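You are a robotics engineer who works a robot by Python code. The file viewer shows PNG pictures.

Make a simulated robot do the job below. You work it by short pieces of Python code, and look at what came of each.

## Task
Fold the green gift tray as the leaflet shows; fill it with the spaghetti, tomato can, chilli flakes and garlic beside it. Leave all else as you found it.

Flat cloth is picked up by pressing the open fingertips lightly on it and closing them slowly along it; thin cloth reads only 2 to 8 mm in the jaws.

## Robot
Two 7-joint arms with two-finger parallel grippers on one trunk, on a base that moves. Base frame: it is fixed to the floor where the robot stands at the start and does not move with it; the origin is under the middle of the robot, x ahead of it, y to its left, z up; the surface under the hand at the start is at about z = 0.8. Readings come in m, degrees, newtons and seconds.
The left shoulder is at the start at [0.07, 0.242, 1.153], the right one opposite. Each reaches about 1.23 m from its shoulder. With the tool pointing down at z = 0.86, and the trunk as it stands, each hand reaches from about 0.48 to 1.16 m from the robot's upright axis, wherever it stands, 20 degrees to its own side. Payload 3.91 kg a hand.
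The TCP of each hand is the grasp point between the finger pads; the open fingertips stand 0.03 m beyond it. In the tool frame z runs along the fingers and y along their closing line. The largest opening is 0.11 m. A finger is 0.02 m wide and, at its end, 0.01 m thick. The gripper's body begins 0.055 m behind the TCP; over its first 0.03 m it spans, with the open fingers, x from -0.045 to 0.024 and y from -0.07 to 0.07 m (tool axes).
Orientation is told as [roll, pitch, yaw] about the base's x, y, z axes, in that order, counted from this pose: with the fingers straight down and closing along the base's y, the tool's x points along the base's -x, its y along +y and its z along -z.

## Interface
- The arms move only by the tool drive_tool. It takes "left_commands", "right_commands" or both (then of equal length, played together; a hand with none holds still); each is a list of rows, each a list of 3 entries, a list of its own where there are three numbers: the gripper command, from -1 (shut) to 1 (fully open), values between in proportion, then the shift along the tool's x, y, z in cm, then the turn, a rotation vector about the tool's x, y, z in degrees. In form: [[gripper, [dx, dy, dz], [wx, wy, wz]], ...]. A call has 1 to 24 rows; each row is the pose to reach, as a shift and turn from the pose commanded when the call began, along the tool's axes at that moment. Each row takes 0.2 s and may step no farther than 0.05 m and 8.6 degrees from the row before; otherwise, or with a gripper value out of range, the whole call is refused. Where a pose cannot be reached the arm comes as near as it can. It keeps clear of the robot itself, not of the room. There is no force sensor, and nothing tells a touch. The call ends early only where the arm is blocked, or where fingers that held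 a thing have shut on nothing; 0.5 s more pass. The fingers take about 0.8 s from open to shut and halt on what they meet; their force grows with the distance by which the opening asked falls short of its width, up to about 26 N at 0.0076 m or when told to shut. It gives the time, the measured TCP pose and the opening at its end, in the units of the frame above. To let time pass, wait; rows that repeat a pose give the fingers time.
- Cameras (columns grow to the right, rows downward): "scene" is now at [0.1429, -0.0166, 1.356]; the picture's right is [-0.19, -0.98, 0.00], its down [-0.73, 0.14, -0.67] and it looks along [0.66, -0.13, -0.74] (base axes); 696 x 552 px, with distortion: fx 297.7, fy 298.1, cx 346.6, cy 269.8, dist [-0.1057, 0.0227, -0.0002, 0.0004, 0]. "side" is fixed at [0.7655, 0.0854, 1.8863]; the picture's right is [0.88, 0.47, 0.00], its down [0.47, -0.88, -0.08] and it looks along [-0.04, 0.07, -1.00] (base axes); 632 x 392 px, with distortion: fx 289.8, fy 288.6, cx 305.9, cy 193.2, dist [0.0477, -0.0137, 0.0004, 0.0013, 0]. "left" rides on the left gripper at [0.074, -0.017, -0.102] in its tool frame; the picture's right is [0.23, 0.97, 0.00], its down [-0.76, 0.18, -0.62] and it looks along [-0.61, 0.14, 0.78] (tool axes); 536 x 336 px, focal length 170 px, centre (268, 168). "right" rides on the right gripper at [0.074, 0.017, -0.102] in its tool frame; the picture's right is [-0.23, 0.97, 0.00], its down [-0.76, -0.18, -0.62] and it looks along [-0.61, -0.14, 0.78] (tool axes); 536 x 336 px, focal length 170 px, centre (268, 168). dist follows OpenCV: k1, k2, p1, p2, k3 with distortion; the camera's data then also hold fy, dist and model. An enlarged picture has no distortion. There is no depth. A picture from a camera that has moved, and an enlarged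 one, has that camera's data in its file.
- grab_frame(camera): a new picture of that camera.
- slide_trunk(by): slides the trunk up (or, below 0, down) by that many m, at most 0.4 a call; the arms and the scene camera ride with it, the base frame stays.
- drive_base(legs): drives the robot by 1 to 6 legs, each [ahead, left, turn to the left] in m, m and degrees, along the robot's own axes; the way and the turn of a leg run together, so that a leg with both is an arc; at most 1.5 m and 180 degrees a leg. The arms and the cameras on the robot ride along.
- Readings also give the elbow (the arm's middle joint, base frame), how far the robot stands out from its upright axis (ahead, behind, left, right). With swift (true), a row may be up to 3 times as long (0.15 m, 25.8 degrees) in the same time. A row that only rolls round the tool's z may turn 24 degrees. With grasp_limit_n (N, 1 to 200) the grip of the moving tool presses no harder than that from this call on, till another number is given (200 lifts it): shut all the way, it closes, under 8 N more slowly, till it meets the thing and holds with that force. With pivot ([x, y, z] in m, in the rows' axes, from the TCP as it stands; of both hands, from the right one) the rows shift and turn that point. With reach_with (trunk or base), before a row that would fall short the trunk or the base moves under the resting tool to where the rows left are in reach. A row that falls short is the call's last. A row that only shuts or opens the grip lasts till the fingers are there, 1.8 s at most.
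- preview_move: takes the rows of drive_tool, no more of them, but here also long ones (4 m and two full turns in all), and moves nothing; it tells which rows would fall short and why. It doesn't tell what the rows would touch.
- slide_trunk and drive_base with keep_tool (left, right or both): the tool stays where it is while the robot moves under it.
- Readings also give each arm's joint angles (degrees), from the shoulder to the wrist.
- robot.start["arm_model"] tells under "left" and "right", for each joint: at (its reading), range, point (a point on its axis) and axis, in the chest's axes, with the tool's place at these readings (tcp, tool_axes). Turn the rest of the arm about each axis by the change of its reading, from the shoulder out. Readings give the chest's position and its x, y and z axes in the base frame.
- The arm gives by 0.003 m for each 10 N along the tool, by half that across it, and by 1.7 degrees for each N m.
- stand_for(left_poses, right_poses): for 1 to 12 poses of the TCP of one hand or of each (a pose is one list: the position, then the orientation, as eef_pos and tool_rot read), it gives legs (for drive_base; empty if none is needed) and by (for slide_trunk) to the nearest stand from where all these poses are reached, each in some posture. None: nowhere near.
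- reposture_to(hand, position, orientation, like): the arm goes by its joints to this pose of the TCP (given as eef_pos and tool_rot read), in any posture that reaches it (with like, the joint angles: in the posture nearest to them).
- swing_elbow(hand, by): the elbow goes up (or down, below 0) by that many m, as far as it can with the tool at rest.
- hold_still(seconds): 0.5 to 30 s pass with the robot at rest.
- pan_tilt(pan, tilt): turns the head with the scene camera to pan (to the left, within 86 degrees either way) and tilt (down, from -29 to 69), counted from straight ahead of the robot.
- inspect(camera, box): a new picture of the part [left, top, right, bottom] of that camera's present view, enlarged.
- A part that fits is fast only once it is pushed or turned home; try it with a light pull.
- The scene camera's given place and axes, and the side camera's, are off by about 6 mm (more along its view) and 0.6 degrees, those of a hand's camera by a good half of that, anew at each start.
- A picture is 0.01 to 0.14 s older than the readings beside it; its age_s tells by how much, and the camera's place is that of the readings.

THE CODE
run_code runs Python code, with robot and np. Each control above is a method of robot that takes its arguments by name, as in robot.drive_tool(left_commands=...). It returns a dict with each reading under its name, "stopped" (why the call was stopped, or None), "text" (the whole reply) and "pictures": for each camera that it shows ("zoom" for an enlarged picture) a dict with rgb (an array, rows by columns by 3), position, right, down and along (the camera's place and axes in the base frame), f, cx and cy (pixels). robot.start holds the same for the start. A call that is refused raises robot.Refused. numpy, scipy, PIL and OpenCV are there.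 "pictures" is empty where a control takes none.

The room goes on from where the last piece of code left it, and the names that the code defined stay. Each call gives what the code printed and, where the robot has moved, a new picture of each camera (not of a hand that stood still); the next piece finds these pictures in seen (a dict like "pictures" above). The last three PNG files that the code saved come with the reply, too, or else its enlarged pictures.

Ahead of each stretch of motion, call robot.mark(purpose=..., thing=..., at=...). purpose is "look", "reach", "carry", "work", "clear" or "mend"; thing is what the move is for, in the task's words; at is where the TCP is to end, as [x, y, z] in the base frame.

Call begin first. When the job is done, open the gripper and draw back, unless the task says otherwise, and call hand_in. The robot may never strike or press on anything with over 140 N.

Request:
begin()

```text
The code runs in /workdir/runs/start0.
time_s: 0.0
left_eef_pos: [0.6463, 0.2444, 0.9432]
left_tool_rot: [0.1, 0.0, -0.1]
left_finger_gap: 0.1098
left_joint angles: [51.0, 47.6, -43.7, 122.4, 74.9, -115.3, 60.8]
left_elbow: [0.3857, 0.6276, 0.9325]
right_eef_pos: [0.645, -0.3491, 0.9676]
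right_tool_rot: [0.1, 0.0, 0.0]
right_finger_gap: 0.1101
right_joint angles: [46.8, 56.1, -34.9, 121.3, 77.8, -115.1, 51.1]
right_elbow: [0.3219, -0.6826, 0.9569]
trunk travel left (down, up): [-0.598, 0.342]
robot x, y, heading: [-0.0054, 0.001, 0.2]
stands out: [0.711, 0.27, 0.72, 0.78]
chest position: [0.0098, -0.0006, 1.1529]
chest axes: [[1.0, 0.0, -0.0082], [0.0, 1.0, 0.0006], [0.0082, -0.0006, 1.0]]
head pan, tilt: [-10.9, 47.4]
at 0 s; pictures: scene, right, left, side
```

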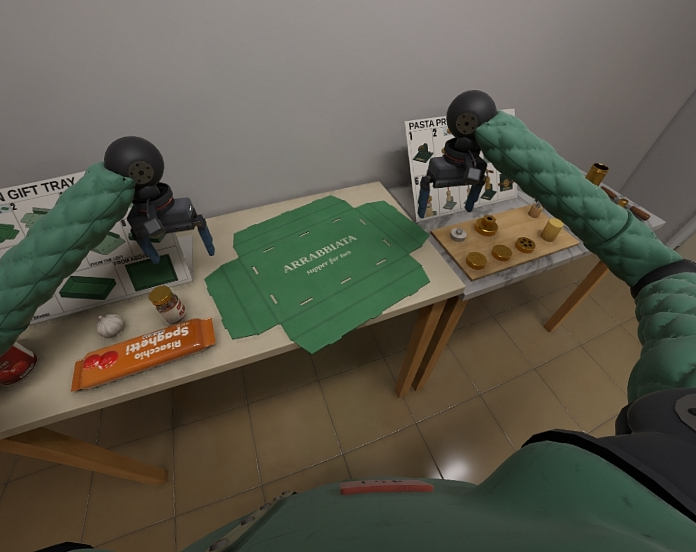

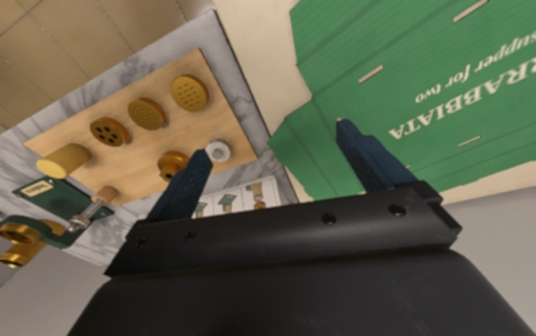

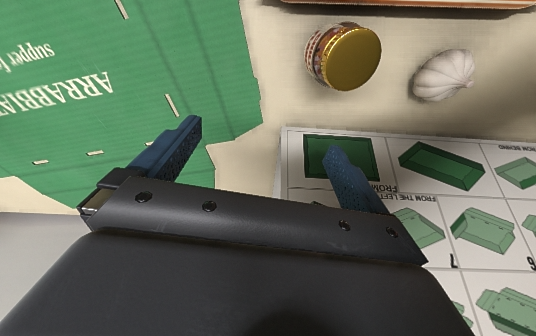

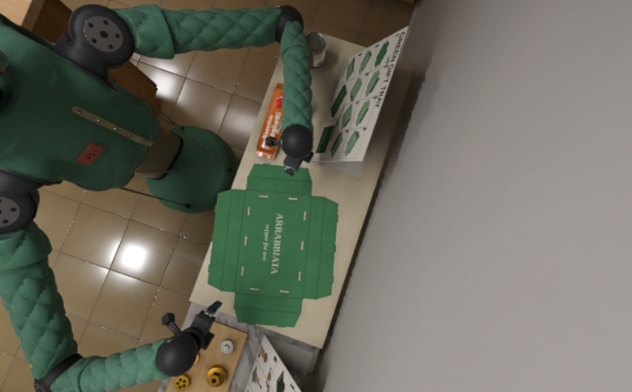

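```python
from PIL import Image
import cv2
print(robot.start.keys())
def sv(p,name):
    Image.fromarray(np.asarray(p['rgb']).astype(np.uint8)).save(name)
r=robot.inspect(camera='side',box=[305,15,425,175]); z=r['pictures']['zoom']; print(r['text'], z['rgb'].shape); sv(z,'a.png')
r=robot.inspect(camera='side',box=[190,150,360,340]); z=r['pictures']['zoom']; sv(z,'b.png')
r=robot.inspect(camera='scene',box=[0,160,210,330]); z=r['pictures']['zoom']; sv(z,'c.png')
print({k:v for k,v in z.items() if k!='rgb'})
```

```text
dict_keys(['stopped', 'text', 'time_s', 'left_eef_pos', 'left_tool_rot', 'left_finger_gap', 'left_joint angles', 'left_elbow', 'right_eef_pos', 'right_tool_rot', 'right_finger_gap', 'right_joint angles', 'right_elbow', 'trunk travel left (down, up)', 'robot x, y, heading', 'stands out', 'chest position', 'chest axes', 'head pan, tilt', 'pictures', 'arm_model'])
2.46 times; it has an f, cx and cy of its own (389, 632, 3)
{'position': array([ 0.1429, -0.0166,  1.356 ]), 'right': array([-1.889e-01, -9.820e-01,  9.000e-04]), 'down': array([-0.7286,  0.1395, -0.6706]), 'along': array([ 0.6584, -0.1274, -0.7418]), 'f': 814.8, 'cx': 1078.7, 'cy': 351.4, 'age_s': 0.034}
at 0 s; pictures: a.png, b.png, c.png
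```

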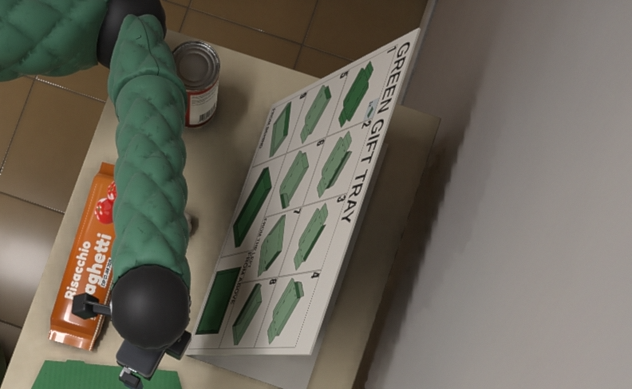

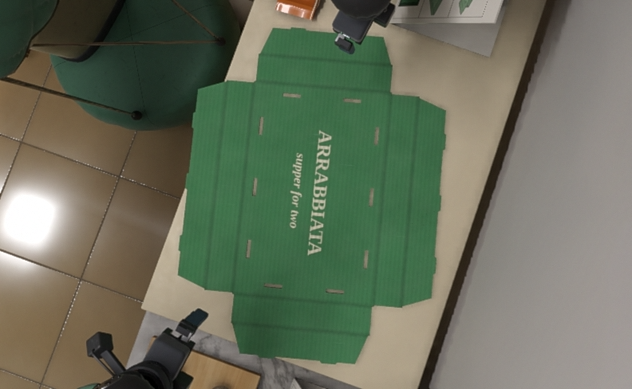

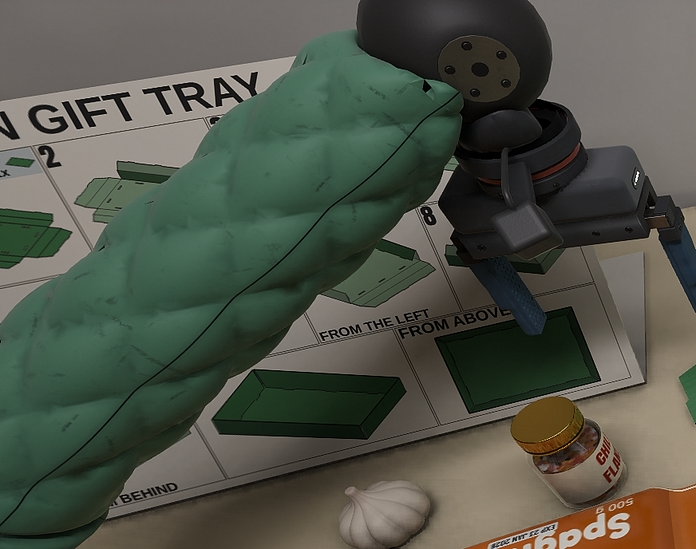

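```python
Z={}
def zoom(cam,box,name=None):
    r=robot.inspect(camera=cam,box=box); z=r['pictures']['zoom']
    if name: sv(z,name)
    return z
z1=zoom('side',[330,20,425,80],'a.png')
z2=zoom('side',[315,60,410,120],'b.png')
z3=zoom('side',[300,105,395,165],'c.png')
print(z1['f'])
```

```text
1904.7
at 0 s; pictures: a.png, b.png, c.png
```

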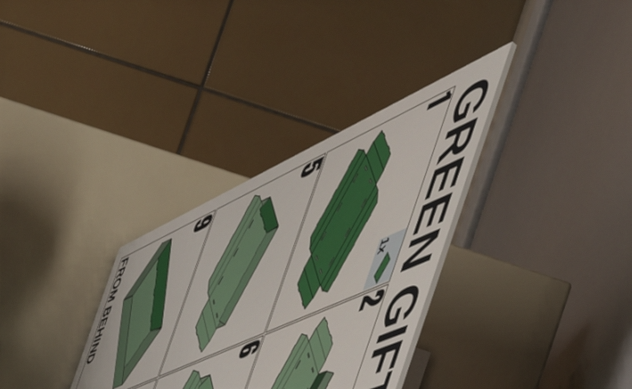

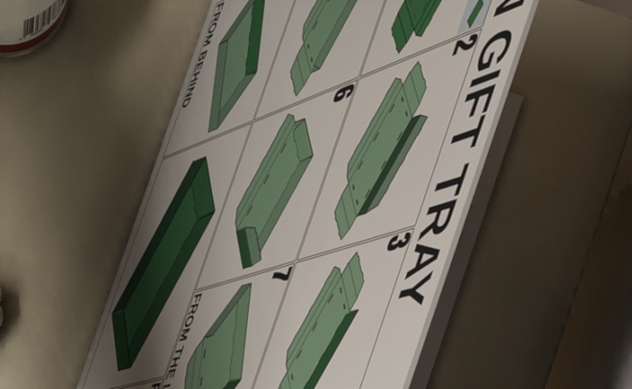

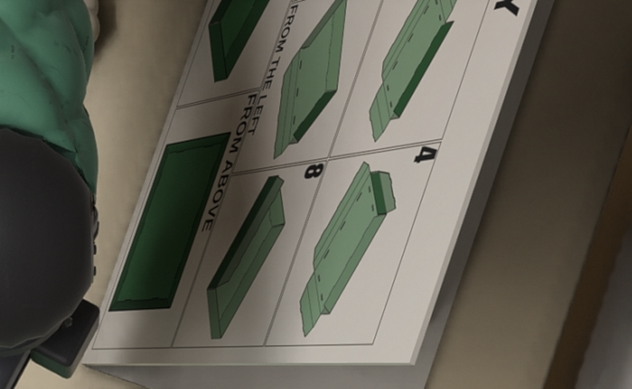

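```python
def nrm(z,uv):
    uv=np.asarray(uv,float); return np.stack([(uv[...,0]-z['cx'])/z['f'],(uv[...,1]-z['cy'])/z.get('fy',z['f'])],-1)
def ray(z,uv):
    uv=np.asarray(uv,float)
    if z.get('dist') is not None:
        K=np.array([[z['f'],0,z['cx']],[0,z.get('fy',z['f']),z['cy']],[0,0,1]])
        n=cv2.undistortPoints(uv.reshape(-1,1,2),K,np.array(z['dist'],float)).reshape(uv.shape)
    else: n=nrm(z,uv)
    d=n[...,0:1]*np.array(z['right'])+n[...,1:2]*np.array(z['down'])+np.array(z['along'])
    return d/np.linalg.norm(d,axis=-1,keepdims=True)
def onz(z,uv,h):
    d=ray(z,uv);p=np.array(z['position']);return p+d*((h-p[2])/d[...,2:3])
def proj(z,P):
    P=np.asarray(P,float)-np.array(z['position'])
    x=P@np.array(z['right']);y=P@np.array(z['down']);w=P@np.array(z['along'])
    x=x/w;y=y/w
    if z.get('dist') is not None:
        k1,k2,p1,p2,k3=z['dist'];r2=x*x+y*y;k=1+k1*r2+k2*r2*r2+k3*r2**3
        x,y=x*k+2*p1*x*y+p2*(r2+2*x*x),y*k+p1*(r2+2*y*y)+2*p2*x*y
    return np.stack([x*z['f']+z['cx'],y*z.get('fy',z['f'])+z['cy']],-1)
def tri(*obs):
    A=np.zeros((3,3));b=np.zeros(3);L=[]
    for z,uv in obs:
        d=ray(z,uv);M=np.eye(3)-np.outer(d,d);A+=M;b+=M@np.array(z['position']);L.append((M,np.array(z['position'])))
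    P=np.linalg.solve(A,b);return P,[float(np.linalg.norm(M@(P-p))) for M,p in L]
src=np.array([nrm(z1,[515,42]),nrm(z3,[412,365]),nrm(z3,[82,362]),nrm(z1,[120,250])],np.float32)
W,H=1800,1200
Hm=cv2.getPerspectiveTransform(np.float32([[0,0],[W,0],[W,H],[0,H]]),src)
gx,gy=np.meshgrid(np.arange(W),np.arange(H));g=np.stack([gx,gy,np.ones_like(gx)],-1)@Hm.T;g=g[...,:2]/g[...,2:]
out=np.zeros((H,W,3));wt=np.zeros((H,W,1))
for y0 in range(15,150,20):
  for x0 in (305,335):
    z=zoom('side',[x0,y0,x0+90,y0+56])
    u=(g[...,0]*z['f']+z['cx']).astype(np.float32);v=(g[...,1]*z['f']+z['cy']).astype(np.float32)
    im=cv2.remap(z['rgb'],u,v,cv2.INTER_CUBIC);m=((u>3)&(v>3)&(u<z['rgb'].shape[1]-4)&(v<z['rgb'].shape[0]-4))[...,None]
    out+=im*m;wt+=m
out=np.clip(out/np.maximum(wt,1)*1.6,0,255).astype(np.uint8)
Image.fromarray(out).save('a.png')
```

```text
at 0 s; pictures: a.png
```

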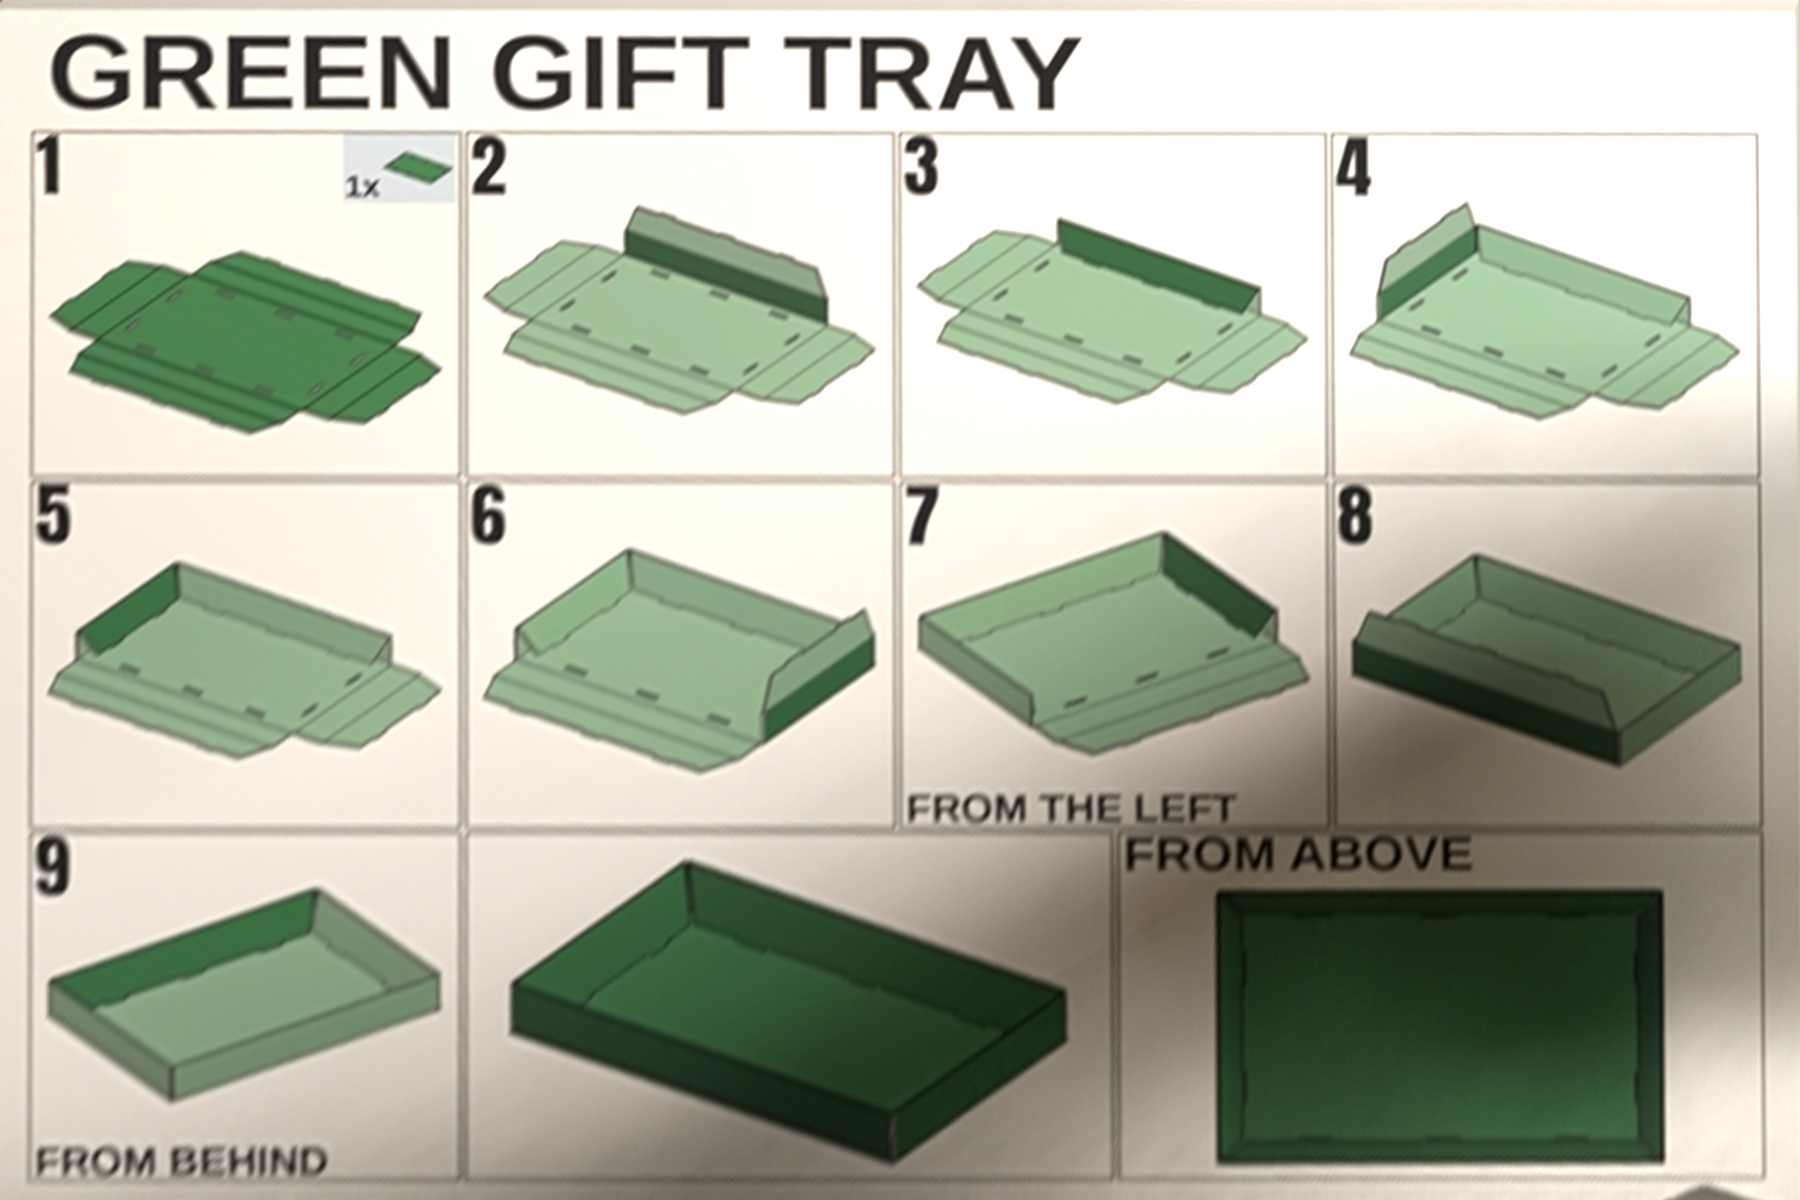

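```python
S0=robot.start['pictures']
for k in S0: print(k,{a:b for a,b in S0[k].items() if a!='rgb'})
zs=zoom('scene',[195,175,445,365],'a.png')
zt=zoom('side',[200,158,345,250],'b.png')
zb=zoom('side',[200,240,345,332],'c.png')
print(robot.start['arm_model'])
```

```text
scene {'position': array([ 0.1429, -0.0166,  1.356 ]), 'right': array([-1.889e-01, -9.820e-01,  9.000e-04]), 'down': array([-0.7286,  0.1395, -0.6706]), 'along': array([ 0.6584, -0.1274, -0.7418]), 'f': 297.7, 'cx': 346.6, 'cy': 269.8, 'fy': 298.1, 'dist': array([-0.1057,  0.0227, -0.0002,  0.0004,  0.    ]), 'model': 'radial', 'age_s': 0.034}
right {'position': array([ 0.5696, -0.3316,  1.0696]), 'right': array([0.2271, 0.9739, 0.0036]), 'down': array([ 0.7613, -0.1798,  0.623 ]), 'along': array([ 0.6073, -0.1387, -0.7822]), 'f': 170.5, 'cx': 268.0, 'cy': 168.0, 'age_s': 0.022}
left {'position': array([0.5727, 0.2266, 1.0448]), 'right': array([-0.2276,  0.9737,  0.001 ]), 'down': array([0.7624, 0.1776, 0.6223]), 'along': array([ 0.6058,  0.1424, -0.7828]), 'f': 170.5, 'cx': 268.0, 'cy': 168.0, 'age_s': 0.026}
side {'position': array([0.7655, 0.0854, 1.8863]), 'right': array([0.8813, 0.4725, 0.    ]), 'down': array([ 0.471 , -0.8785, -0.0804]), 'along': array([-0.038 ,  0.0708, -0.9968]), 'f': 289.8, 'cx': 305.9, 'cy': 193.2, 'fy': 288.6, 'dist': array([ 0.0477, -0.0137,  0.0004,  0.0013,  0.    ]), 'model': 'radial', 'age_s': 0.027}
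{'left': {'at': [51.02, 47.61, -43.72, 122.37, 74.86, -115.32, 60.75], 'range': [[-66.0, 170.0], [-23.0, 147.0], [-147.0, 147.0], [2.0, 144.0], [-164.0, 164.0], [-115.0, 115.0], [-172.0, 172.0]], 'point': [[0.0605, 0.1566, 0.0011], [0.0605, 0.2432, 0.0011], [0.1461, 0.363, -0.0671], [0.3773, 0.6252, -0.2169], [0.4802, 0.5131, -0.1558], [0.6279, 0.2454, -0.0083], [0.6287, 0.2454, -0.0633]], 'axis': [[0.0, -1.0, 0.0006], [0.6226, 0.0005, 0.7825], [-0.5275, -0.7383, 0.4202], [-0.0126, -0.4878, -0.8729], [-0.4349, 0.7887, -0.4345], [-0.8724, -0.4886, -0.0136], [-0.0156, 0.0, 0.9999]], 'slides': [False, False, False, False, False, False, False], 'tcp': [0.6308, 0.2454, -0.1983], 'tool_axes': [[-0.9999, 0.0, -0.0156], [0.0, 1.0, 0.0], [0.0156, 0.0, -0.9999]]}, 'right': {'at': [46.76, 56.13, -34.94, 121.32, 77.83, -115.15, 51.13], 'range': [[-66.0, 170.0], [-23.0, 147.0], [-147.0, 147.0], [2.0, 144.0], [-164.0, 164.0], [-115.0, 115.0], [-172.0, 172.0]], 'point': [[0.0605, -0.1551, 0.0013], [0.0605, -0.2418, 0.0014], [0.1269, -0.3765, -0.0599], [0.3154, -0.6791, -0.1926], [0.4355, -0.5867, -0.1298], [0.6259, -0.3475, 0.0177], [0.6268, -0.3475, -0.0373]], 'axis': [[0.0, -1.0, 0.0006], [-0.679, -0.0005, -0.7341], [0.4091, -0.8305, -0.3779], [-0.1107, -0.4563, 0.8829], [0.561, 0.7046, 0.4345], [0.7786, -0.6274, 0.0122], [0.0161, 0.0006, -0.9999]], 'slides': [False, False, False, False, False, False, False], 'tcp': [0.629, -0.3474, -0.1723], 'tool_axes': [[-0.9999, -0.0001, -0.0161], [-0.0001, 1.0, 0.0006], [0.0161, 0.0006, -0.9999]]}}
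at 0 s; pictures: a.png, b.png, c.png
```

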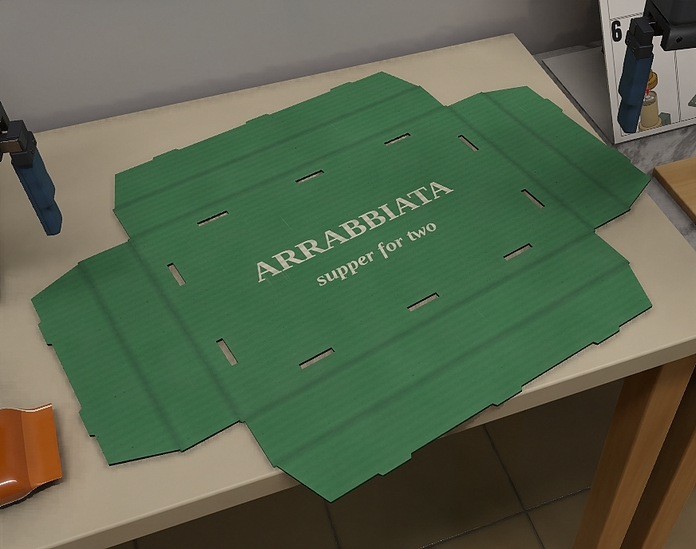

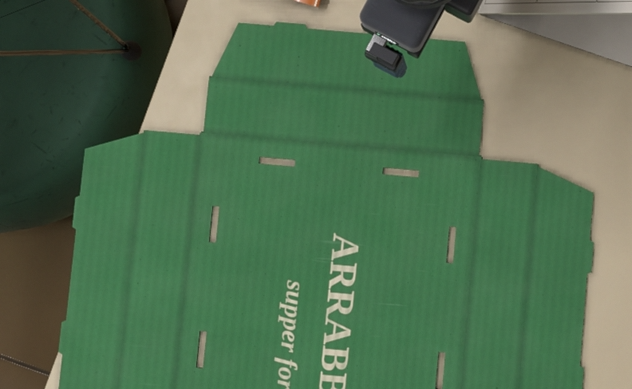

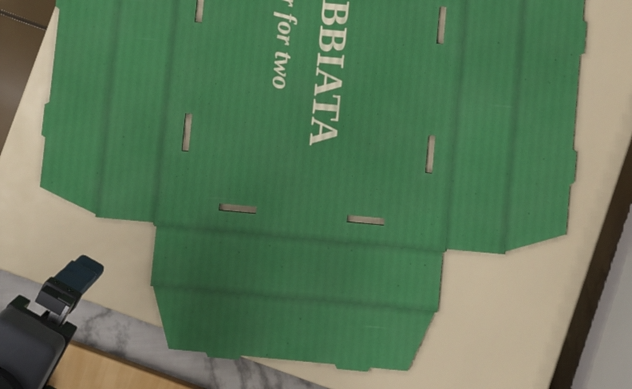

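```python
np.set_printoptions(precision=4,suppress=True,linewidth=150)
pairs={'sL_near':((227,352),(zt,(277,161.5))),'sL_far':((177,275),(zt,(401.5,172.5))),
'sN1':((317,358),(zt,(214.5,224))),'sN2':((423,302),(zt,(202,350))),'sN3':((517,252),(zb,(187,132))),
'sF1':((213,218),(zt,(452,245))),'sF2':((310,177),(zb,(442,25))),'sF3':((397,139),(zb,(430.5,154))),
'sR_near':((532,199),(zb,(238,208.5))),'sR_far':((468,144),(zb,(366,220))),
'cNL':((243,421),(zt,(202,133))),'cFL':((130,241),(zt,(480,157))),'cNR':((594,229),(zb,(156,224))),'cFR':((447,107),(zb,(444,250))),
'eNL':((332,502),(zt,(85,149))),'eNR':((652,305),(zb,(41,186))),'eFL':((115,174),(zt,(594,193))),'eFR':((381,72),(zb,(567,234)))}
PT={}
for k,(a,b) in pairs.items():
    P,e=tri((zs,a),b);PT[k]=P;print(k,P,np.round(e,4))
zl=zoom('left',[0,0,300,200],'a.png')
zr=zoom('right',[250,0,536,200],'b.png')
```

```text
sL_near [0.5876 0.0754 0.789 ] [0.0019 0.0019]
sL_far [0.6908 0.12   0.7868] [0.0016 0.0016]
sN1 [ 0.5655 -0.0007  0.7901] [0.0026 0.0026]
sN2 [ 0.6099 -0.103   0.791 ] [0.0023 0.0023]
sN3 [ 0.6531 -0.2042  0.7932] [0.0021 0.0021]
sF1 [0.7614 0.0844 0.7889] [0.0014 0.0014]
sF2 [ 0.8051 -0.0183  0.7896] [0.0014 0.0014]
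sF3 [ 0.8485 -0.1201  0.7918] [0.0012 0.0012]
sR_near [ 0.7236 -0.2398  0.793 ] [0.0018 0.0018]
sR_far [ 0.8259 -0.1961  0.791 ] [0.0014 0.0014]
cNL [0.5155 0.0654 0.7873] [0.0026 0.0026]
cFL [0.7464 0.1661 0.7864] [0.0012 0.0012]
cNR [ 0.6674 -0.2856  0.795 ] [0.0034 0.0034]
cFR [ 0.8973 -0.187   0.7908] [0.0018 0.0018]
eNL [0.43   0.0024 0.7888] [0.0033 0.0033]
eNR [ 0.5639 -0.305   0.7948] [0.0037 0.0037]
eFL [0.8517 0.1863 0.7878] [0.0007 0.0007]
eFR [ 0.985  -0.1238  0.7893] [0.0004 0.0004]
at 0 s; pictures: a.png, b.png
```

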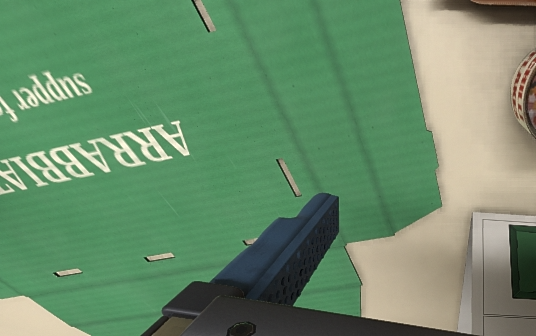

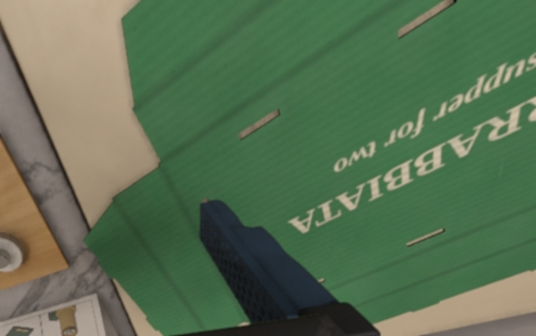

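```python
from scipy.spatial.transform import Rotation as Rot
from scipy.optimize import least_squares
import scipy.ndimage as ndi
def greenness(rgb):
    a=rgb.astype(float);return (a[...,1]-a[...,0])/(a[...,1]+a[...,0]+1)
def slotc(cam,P,half=9):
    z0=robot.grab_frame(camera=cam)['pictures'][cam]
    u,v=proj(z0,P);h,w=z0['rgb'].shape[:2]
    if not(5<u<w-5 and 5<v<h-5): return None
    hw=w/12;hh=h/12
    if cam in('left','right'): hw*=2;hh*=2
    x0=int(np.clip(u-hw,0,w-2*hw));y0=int(np.clip(v-hh,0,h-2*hh))
    z=zoom(cam,[x0,y0,int(x0+2*hw),int(y0+2*hh)])
    g=greenness(cv2.GaussianBlur(z['rgb'],(0,0),0.8));G=z['rgb'][...,1].astype(float)
    c=proj(z,P)
    m=g<0.12
    lab,n=ndi.label(m);best=None
    for i in range(1,n+1):
        ys,xs=np.nonzero(lab==i)
        if 40<len(xs)<3000:
            cc=np.array([xs.mean(),ys.mean()]);d=np.linalg.norm(cc-c)
            if d<40 and(best is None or d<best[0]):best=(d,cc,len(xs))
    return None if best is None else (z,best[1],best[2])
OBS=[]
for k in PT:
    if k[0]!='s':continue
    for cam in('scene','side','left','right'):
        s=slotc(cam,PT[k])
        if s: OBS.append((k,cam,s[0],s[1]));print(k,cam,s[1],s[2],onz(s[0],s[1],0.79))
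```

```text
sL_near scene [366.1464 275.8782] 895 [0.5866 0.0733 0.79  ]
sL_near side [321.2393 192.4086] 514 [0.5875 0.0775 0.79  ]
sL_near left [243.6428  27.2115] 837 [0.5896 0.0664 0.79  ]
sL_far scene [363.9397 275.6574] 680 [0.6881 0.118  0.79  ]
sL_far side [317.6823 195.5049] 513 [0.6899 0.1215 0.79  ]
sL_far left [241.3434 159.9961] 760 [0.6869 0.1082 0.79  ]
sN1 scene [361.7273 273.2316] 803 [ 0.565  -0.0027  0.79  ]
sN1 side [320.9835 197.251 ] 486 [0.565  0.0016 0.79  ]
sN2 scene [353.3328 276.6099] 664 [ 0.6105 -0.1053  0.79  ]
sN2 side [320.6564 195.3807] 486 [ 0.609  -0.1005  0.79  ]
sN3 scene [356.6871 280.482 ] 556 [ 0.6558 -0.2078  0.79  ]
sN3 side [319.6913 197.6583] 515 [ 0.6529 -0.2027  0.79  ]
sN3 right [288.6027 155.5219] 1027 [ 0.6502 -0.1952  0.79  ]
sF1 scene [359.3367 280.7563] 398 [0.7592 0.0829 0.79  ]
sF1 side [317.3753 196.7404] 493 [0.7603 0.0856 0.79  ]
sF1 left [278.4146 190.1098] 82 [0.7744 0.0876 0.79  ]
sF2 scene [358.8732 279.    ] 339 [ 0.8045 -0.0192  0.79  ]
sF2 side [319.8478 195.6581] 506 [ 0.8044 -0.0169  0.79  ]
sF2 left [242.103  167.2881] 427 [ 0.8059 -0.0342  0.79  ]
sF2 right [339.5833 171.4044] 408 [0.8109 0.0012 0.79  ]
sF3 scene [357.3535 285.4343] 297 [ 0.8498 -0.1216  0.79  ]
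sF3 side [322.147  198.4681] 517 [ 0.8485 -0.1194  0.79  ]
sF3 left [122.5908 164.8076] 369 [ 0.8514 -0.1403  0.79  ]
sF3 right [297.4307 165.4759] 332 [ 0.8504 -0.1016  0.79  ]
sR_near scene [353.3025 278.1219] 443 [ 0.7267 -0.2436  0.79  ]
sR_near side [319.6834 198.0965] 518 [ 0.7234 -0.2385  0.79  ]
sR_far scene [350.0421 282.0028] 356 [ 0.8281 -0.1981  0.79  ]
sR_far side [321.1075 195.8791] 521 [ 0.8257 -0.1947  0.79  ]
at 0 s; pictures: 092_zoom.png, 094_zoom.png, 097_zoom.png
```

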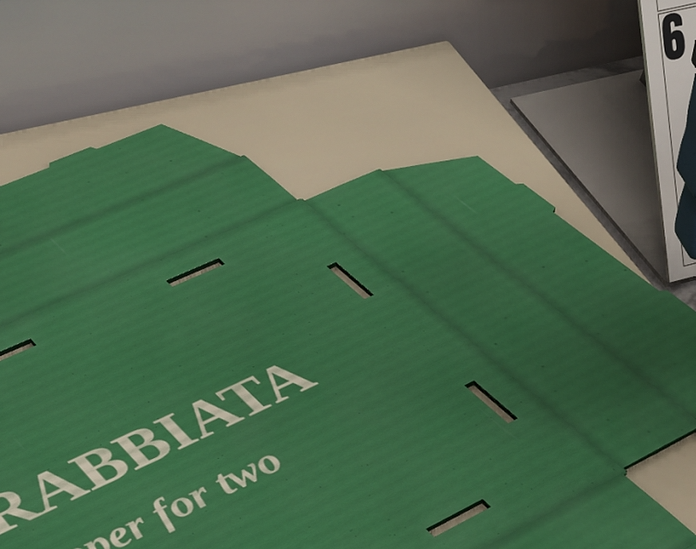

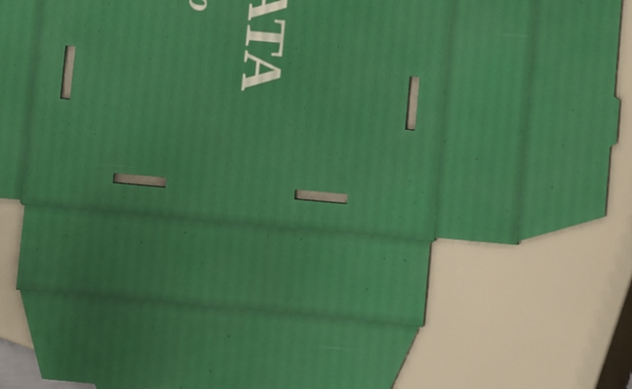

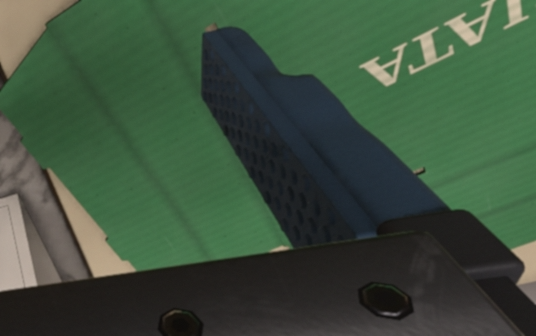

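```python
zfl=zoom('scene',[115,180,235,275],'a.png')
zfr=zoom('scene',[400,140,520,235],'b.png')
zfs=zoom('side',[150,285,250,347],'c.png')
R0=np.array([[-1,0,0],[0,1,0],[0,0,-1.]])
def rpy2R(r): return Rot.from_euler('xyz',r,degrees=True).as_matrix()@R0
def R2rpy(R): return Rot.from_matrix(R@R0.T).as_euler('xyz',degrees=True)
st=robot.start
for h,z in(('left',zfl),('right',zfr),('right',zfs)):
    p=np.array(st[h+'_eef_pos']);R=rpy2R(st[h+'_tool_rot'])
    print(h,[proj(z,p+R@np.array([0,s*0.06,0.03])) for s in(1,-1)])
```

```text
left [array([265.0589, 444.8369]), array([572.3405, 406.8601])]
right [array([119.5614, 444.2837]), array([383.3189, 412.3728])]
right [array([415.0023, 117.1908]), array([296.2618, 334.794 ])]
at 0 s; pictures: a.png, b.png, c.png
```

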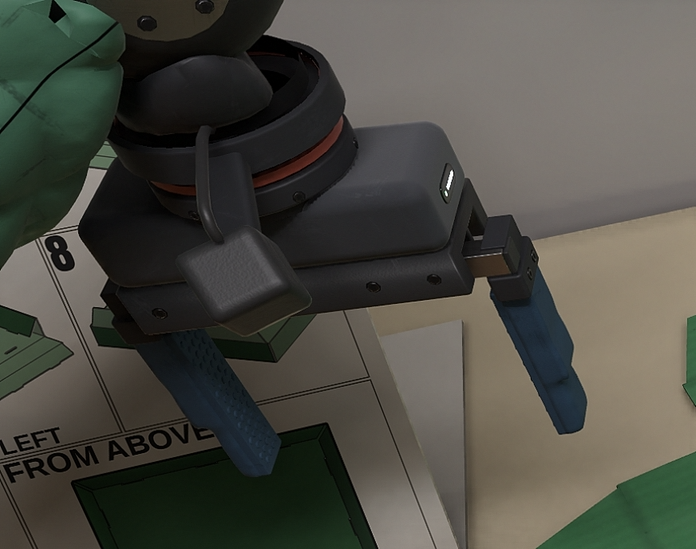

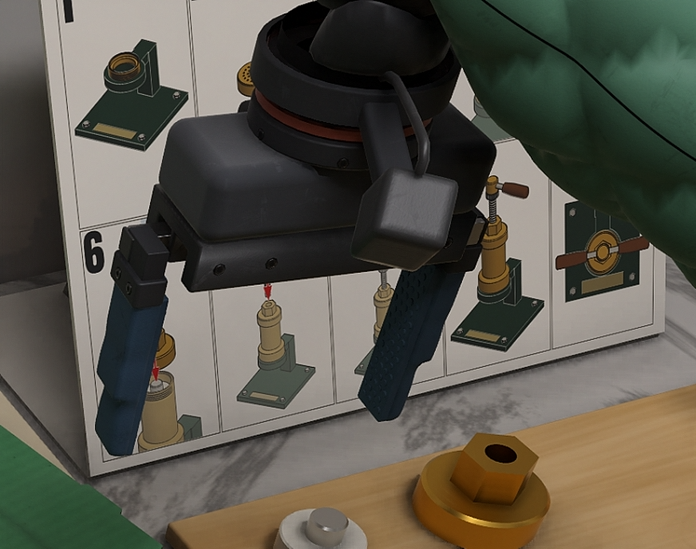

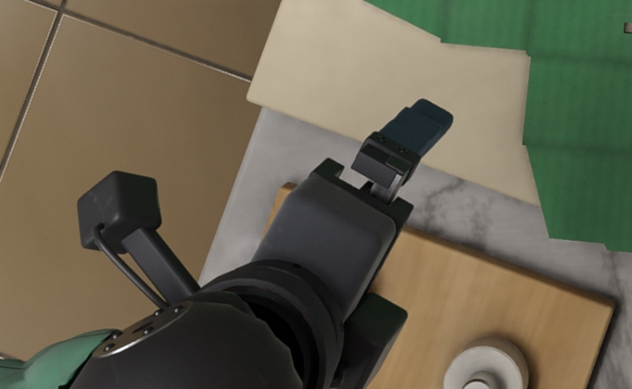

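```python
OBS=[o for o in OBS if not(o[0]=='sF1' and o[1]=='left')]
cams=['scene','side','left','right']
def corr(z,c):
    B=np.array([z['right'],z['down'],z['along']]).T
    B2=B@Rot.from_rotvec(c[3:]).as_matrix()
    o=dict(z);o['position']=np.array(z['position'])+B@c[:3];o['right'],o['down'],o['along']=B2.T;return o
def tip(st,h,s,y=0.06,zz=0.03,x=0): return np.array(st[h+'_eef_pos'])+rpy2R(st[h+'_tool_rot'])@np.array([x,s*y,zz])
FOBS=[('scene',zfl,tip(st,'left',1),(259,457)),('scene',zfl,tip(st,'left',-1),(567,416)),('scene',zfr,tip(st,'right',1),(118,440)),('scene',zfr,tip(st,'right',-1),(381,407)),('side',zfs,tip(st,'right',1),(433,113))]
def model(q):
    cx,cy,th,h,a,b,c,d=q
    U=np.array([np.cos(th),np.sin(th),0]);V=np.array([-np.sin(th),np.cos(th),0]);O=np.array([cx,cy,h])
    L={'sL_near':(-d,c),'sL_far':(d,c),'sR_near':(-d,-c),'sR_far':(d,-c),'sN1':(-a,b),'sN2':(-a,0),'sN3':(-a,-b),'sF1':(a,b),'sF2':(a,0),'sF3':(a,-b)}
    return {k:O+U*u+V*v for k,(u,v) in L.items()}
def res(x):
    M=model(x[:8]);C={c:x[8+6*i:14+6*i] for i,c in enumerate(cams)};r=[]
    for k,cam,z,uv in OBS: r+=list((proj(corr(z,C[cam]),M[k])-uv)/0.7)
    for cam,z,P,uv in FOBS: r+=list((proj(corr(z,C[cam]),P)-uv)/4)
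    for c in cams:
        s=1 if c in('scene','side') else .55
        r+=list(C[c][:3]/(np.array([.004,.004,.007])*s))+list(C[c][3:]/(np.radians(.4)*s))
    return np.array(r)
x0=np.r_[.706,-.06,.4,.8,.106,.11,.17,.055,np.zeros(24)]
s=least_squares(res,x0);x=s.x;cov=np.linalg.inv(s.jac.T@s.jac)
print(x[:8],np.degrees(x[2]),np.sqrt(np.diag(cov))[:8],s.cost)
CAL={c:x[8+6*i:14+6*i] for i,c in enumerate(cams)}
for c in cams:print(c,CAL[c][:3],np.degrees(CAL[c][3:]))
print(np.round(s.fun,1))
Q=x[:8].copy()
```

```text
[ 0.7003 -0.063   0.4051  0.7981  0.105   0.1095  0.1698  0.0543] 23.212061060190056 [0.0015 0.0007 0.002  0.0018 0.0004 0.0004 0.0006 0.0002] 163.39278036235936
scene [0.0005 0.0016 0.0035] [0.1428 0.0099 0.6132]
side [-0.0025  0.0011  0.0083] [-0.0978 -0.3577  0.0493]
left [ 0.002   0.0061 -0.0117] [0.6576 1.3031 0.4012]
right [-0.0031  0.0026 -0.0005] [ 0.5688 -0.8194 -0.1716]
[-1.6 -1.2  1.5  0.  -0.7 -2.5  0.2  1.1 -1.5 -0.2 -0.9  5.6  1.4  0.2 -0.2  0.3  0.4  1.1 -0.4  0.1  0.2  1.1 -0.4 -0.5  3.3  1.7  0.8 -0.4  0.6
  0.6  0.2 -0.3  0.5 -0.2  1.5 -1.3  2.8 -6.4 -0.4 -0.3  0.4 -1.2  0.9 -0.9 -8.1  5.  -2.  -1.1  1.5  0.4  1.   0.  -1.7  0.5 -0.4 -0.5 -0.2 -0.6
 -0.3 -0.3  0.1 -0.8 -1.1  1.   0.1  0.4  0.5  0.4  0.   1.5 -0.6  0.3  1.2 -0.2 -0.9  0.1  0.9  2.8 -3.   3.   5.9  1.8 -1.4  1.2 -0.1  2.6 -3.7
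 -0.8]
at 0 s; pictures: none, as the robot has not moved
```

```python
def res(x):
    M=model(x[:8]);C={c:x[8+6*i:14+6*i] for i,c in enumerate(cams)};r=[]
    for k,cam,z,uv in OBS: r+=list((proj(corr(z,C[cam]),M[k])-uv)/(1 if cam in('scene','side') else 3))
    for cam,z,P,uv in FOBS: r+=list((proj(corr(z,C[cam]),P)-uv)/3)
    for c in cams:
        s=1 if c in('scene','side') else .55
        r+=list(C[c][:3]/(np.array([.004,.004,.007])*s))+list(C[c][3:]/(np.radians(.4)*s))
    return np.array(r)
s=least_squares(res,x0);x=s.x;print(x[:8],s.cost)
CAL={c:x[8+6*i:14+6*i] for i,c in enumerate(cams)};Q=x[:8].copy()
for c in cams:print(c,CAL[c][:3],np.degrees(CAL[c][3:]))
def frame(Q):
    th=Q[2];return np.array([Q[0],Q[1],Q[3]]),np.array([np.cos(th),np.sin(th),0]),np.array([-np.sin(th),np.cos(th),0])
def ortho(cam,O,U,V,ur,vr,res=0.0005,k=3):
    # picture: right=-V, down=-U
    us=np.arange(ur[1],ur[0],-res);vs=np.arange(vr[1],vr[0],-res)
    G=O+us[:,None,None]*U+vs[None,:,None]*V
    z0=robot.grab_frame(camera=cam)['pictures'][cam];h,w=z0['rgb'].shape[:2]
    uv=proj(z0,G);front=((G-z0['position'])@z0['along'])>0.01
    out=np.zeros(G.shape);wt=np.zeros(G.shape[:2]+(1,))
    bw,bh=w//k,h//k
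    for x0 in np.linspace(0,w-bw,k+2).astype(int):
        for y0 in np.linspace(0,h-bh,k+2).astype(int):
            if not(((uv[...,0]>x0)&(uv[...,0]<x0+bw)&(uv[...,1]>y0)&(uv[...,1]<y0+bh)&front).any()):continue
            z=corr(zoom(cam,[int(x0),int(y0),int(x0+bw),int(y0+bh)]),CAL[cam]);p=proj(z,G).astype(np.float32);hh,ww=z['rgb'].shape[:2]
            m=((p[...,0]>2)&(p[...,1]>2)&(p[...,0]<ww-3)&(p[...,1]<hh-3)&front)[...,None]
            out+=cv2.remap(z['rgb'],p[...,0],p[...,1],cv2.INTER_LINEAR)*m;wt+=m
    return (out/np.maximum(wt,1)).astype(np.uint8)
def grid(im,ur,vr,res=0.0005,step=0.05):
    im=im.copy()
    for u in np.arange(np.ceil(ur[0]/step),ur[1]/step)*step:
        y=int(round((ur[1]-u)/res));cv2.putText(im,'%.2f'%u,(2,y+4),0,.45,(255,255,0),1)
        for v in np.arange(np.ceil(vr[0]/step),vr[1]/step)*step:
            xx=int(round((vr[1]-v)/res));cv2.drawMarker(im,(xx,y),(255,0,0),0,7,1);cv2.putText(im,'%.2f'%v,(xx-18,12),0,.45,(255,255,0),1)
    return im
O,U,V=frame(Q);ur=(-.3,.3);vr=(-.36,.36)
ims={c:ortho(c,O,U,V,ur,vr,k=6 if c in('side','scene') else 3) for c in cams}
Image.fromarray(grid(ims['side'],ur,vr)).save('a.png')
Image.fromarray(grid(ims['left'],ur,vr)).save('b.png')
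Image.fromarray(grid(ims['right'],ur,vr)).save('c.png')
```

```text
[ 0.7005 -0.0631  0.4039  0.7994  0.1048  0.1098  0.1698  0.0547] 28.400957980278932
scene [-0.0012  0.0007  0.0025] [0.1488 0.132  0.6364]
side [-0.0029  0.0011  0.0062] [-0.102  -0.3174  0.1146]
left [ 0.0026  0.0003 -0.0062] [ 0.2093  0.475  -0.1252]
right [-0.0028 -0.0008  0.0039] [ 0.0739 -0.3    -0.0089]
at 0 s; pictures: a.png, b.png, c.png
```

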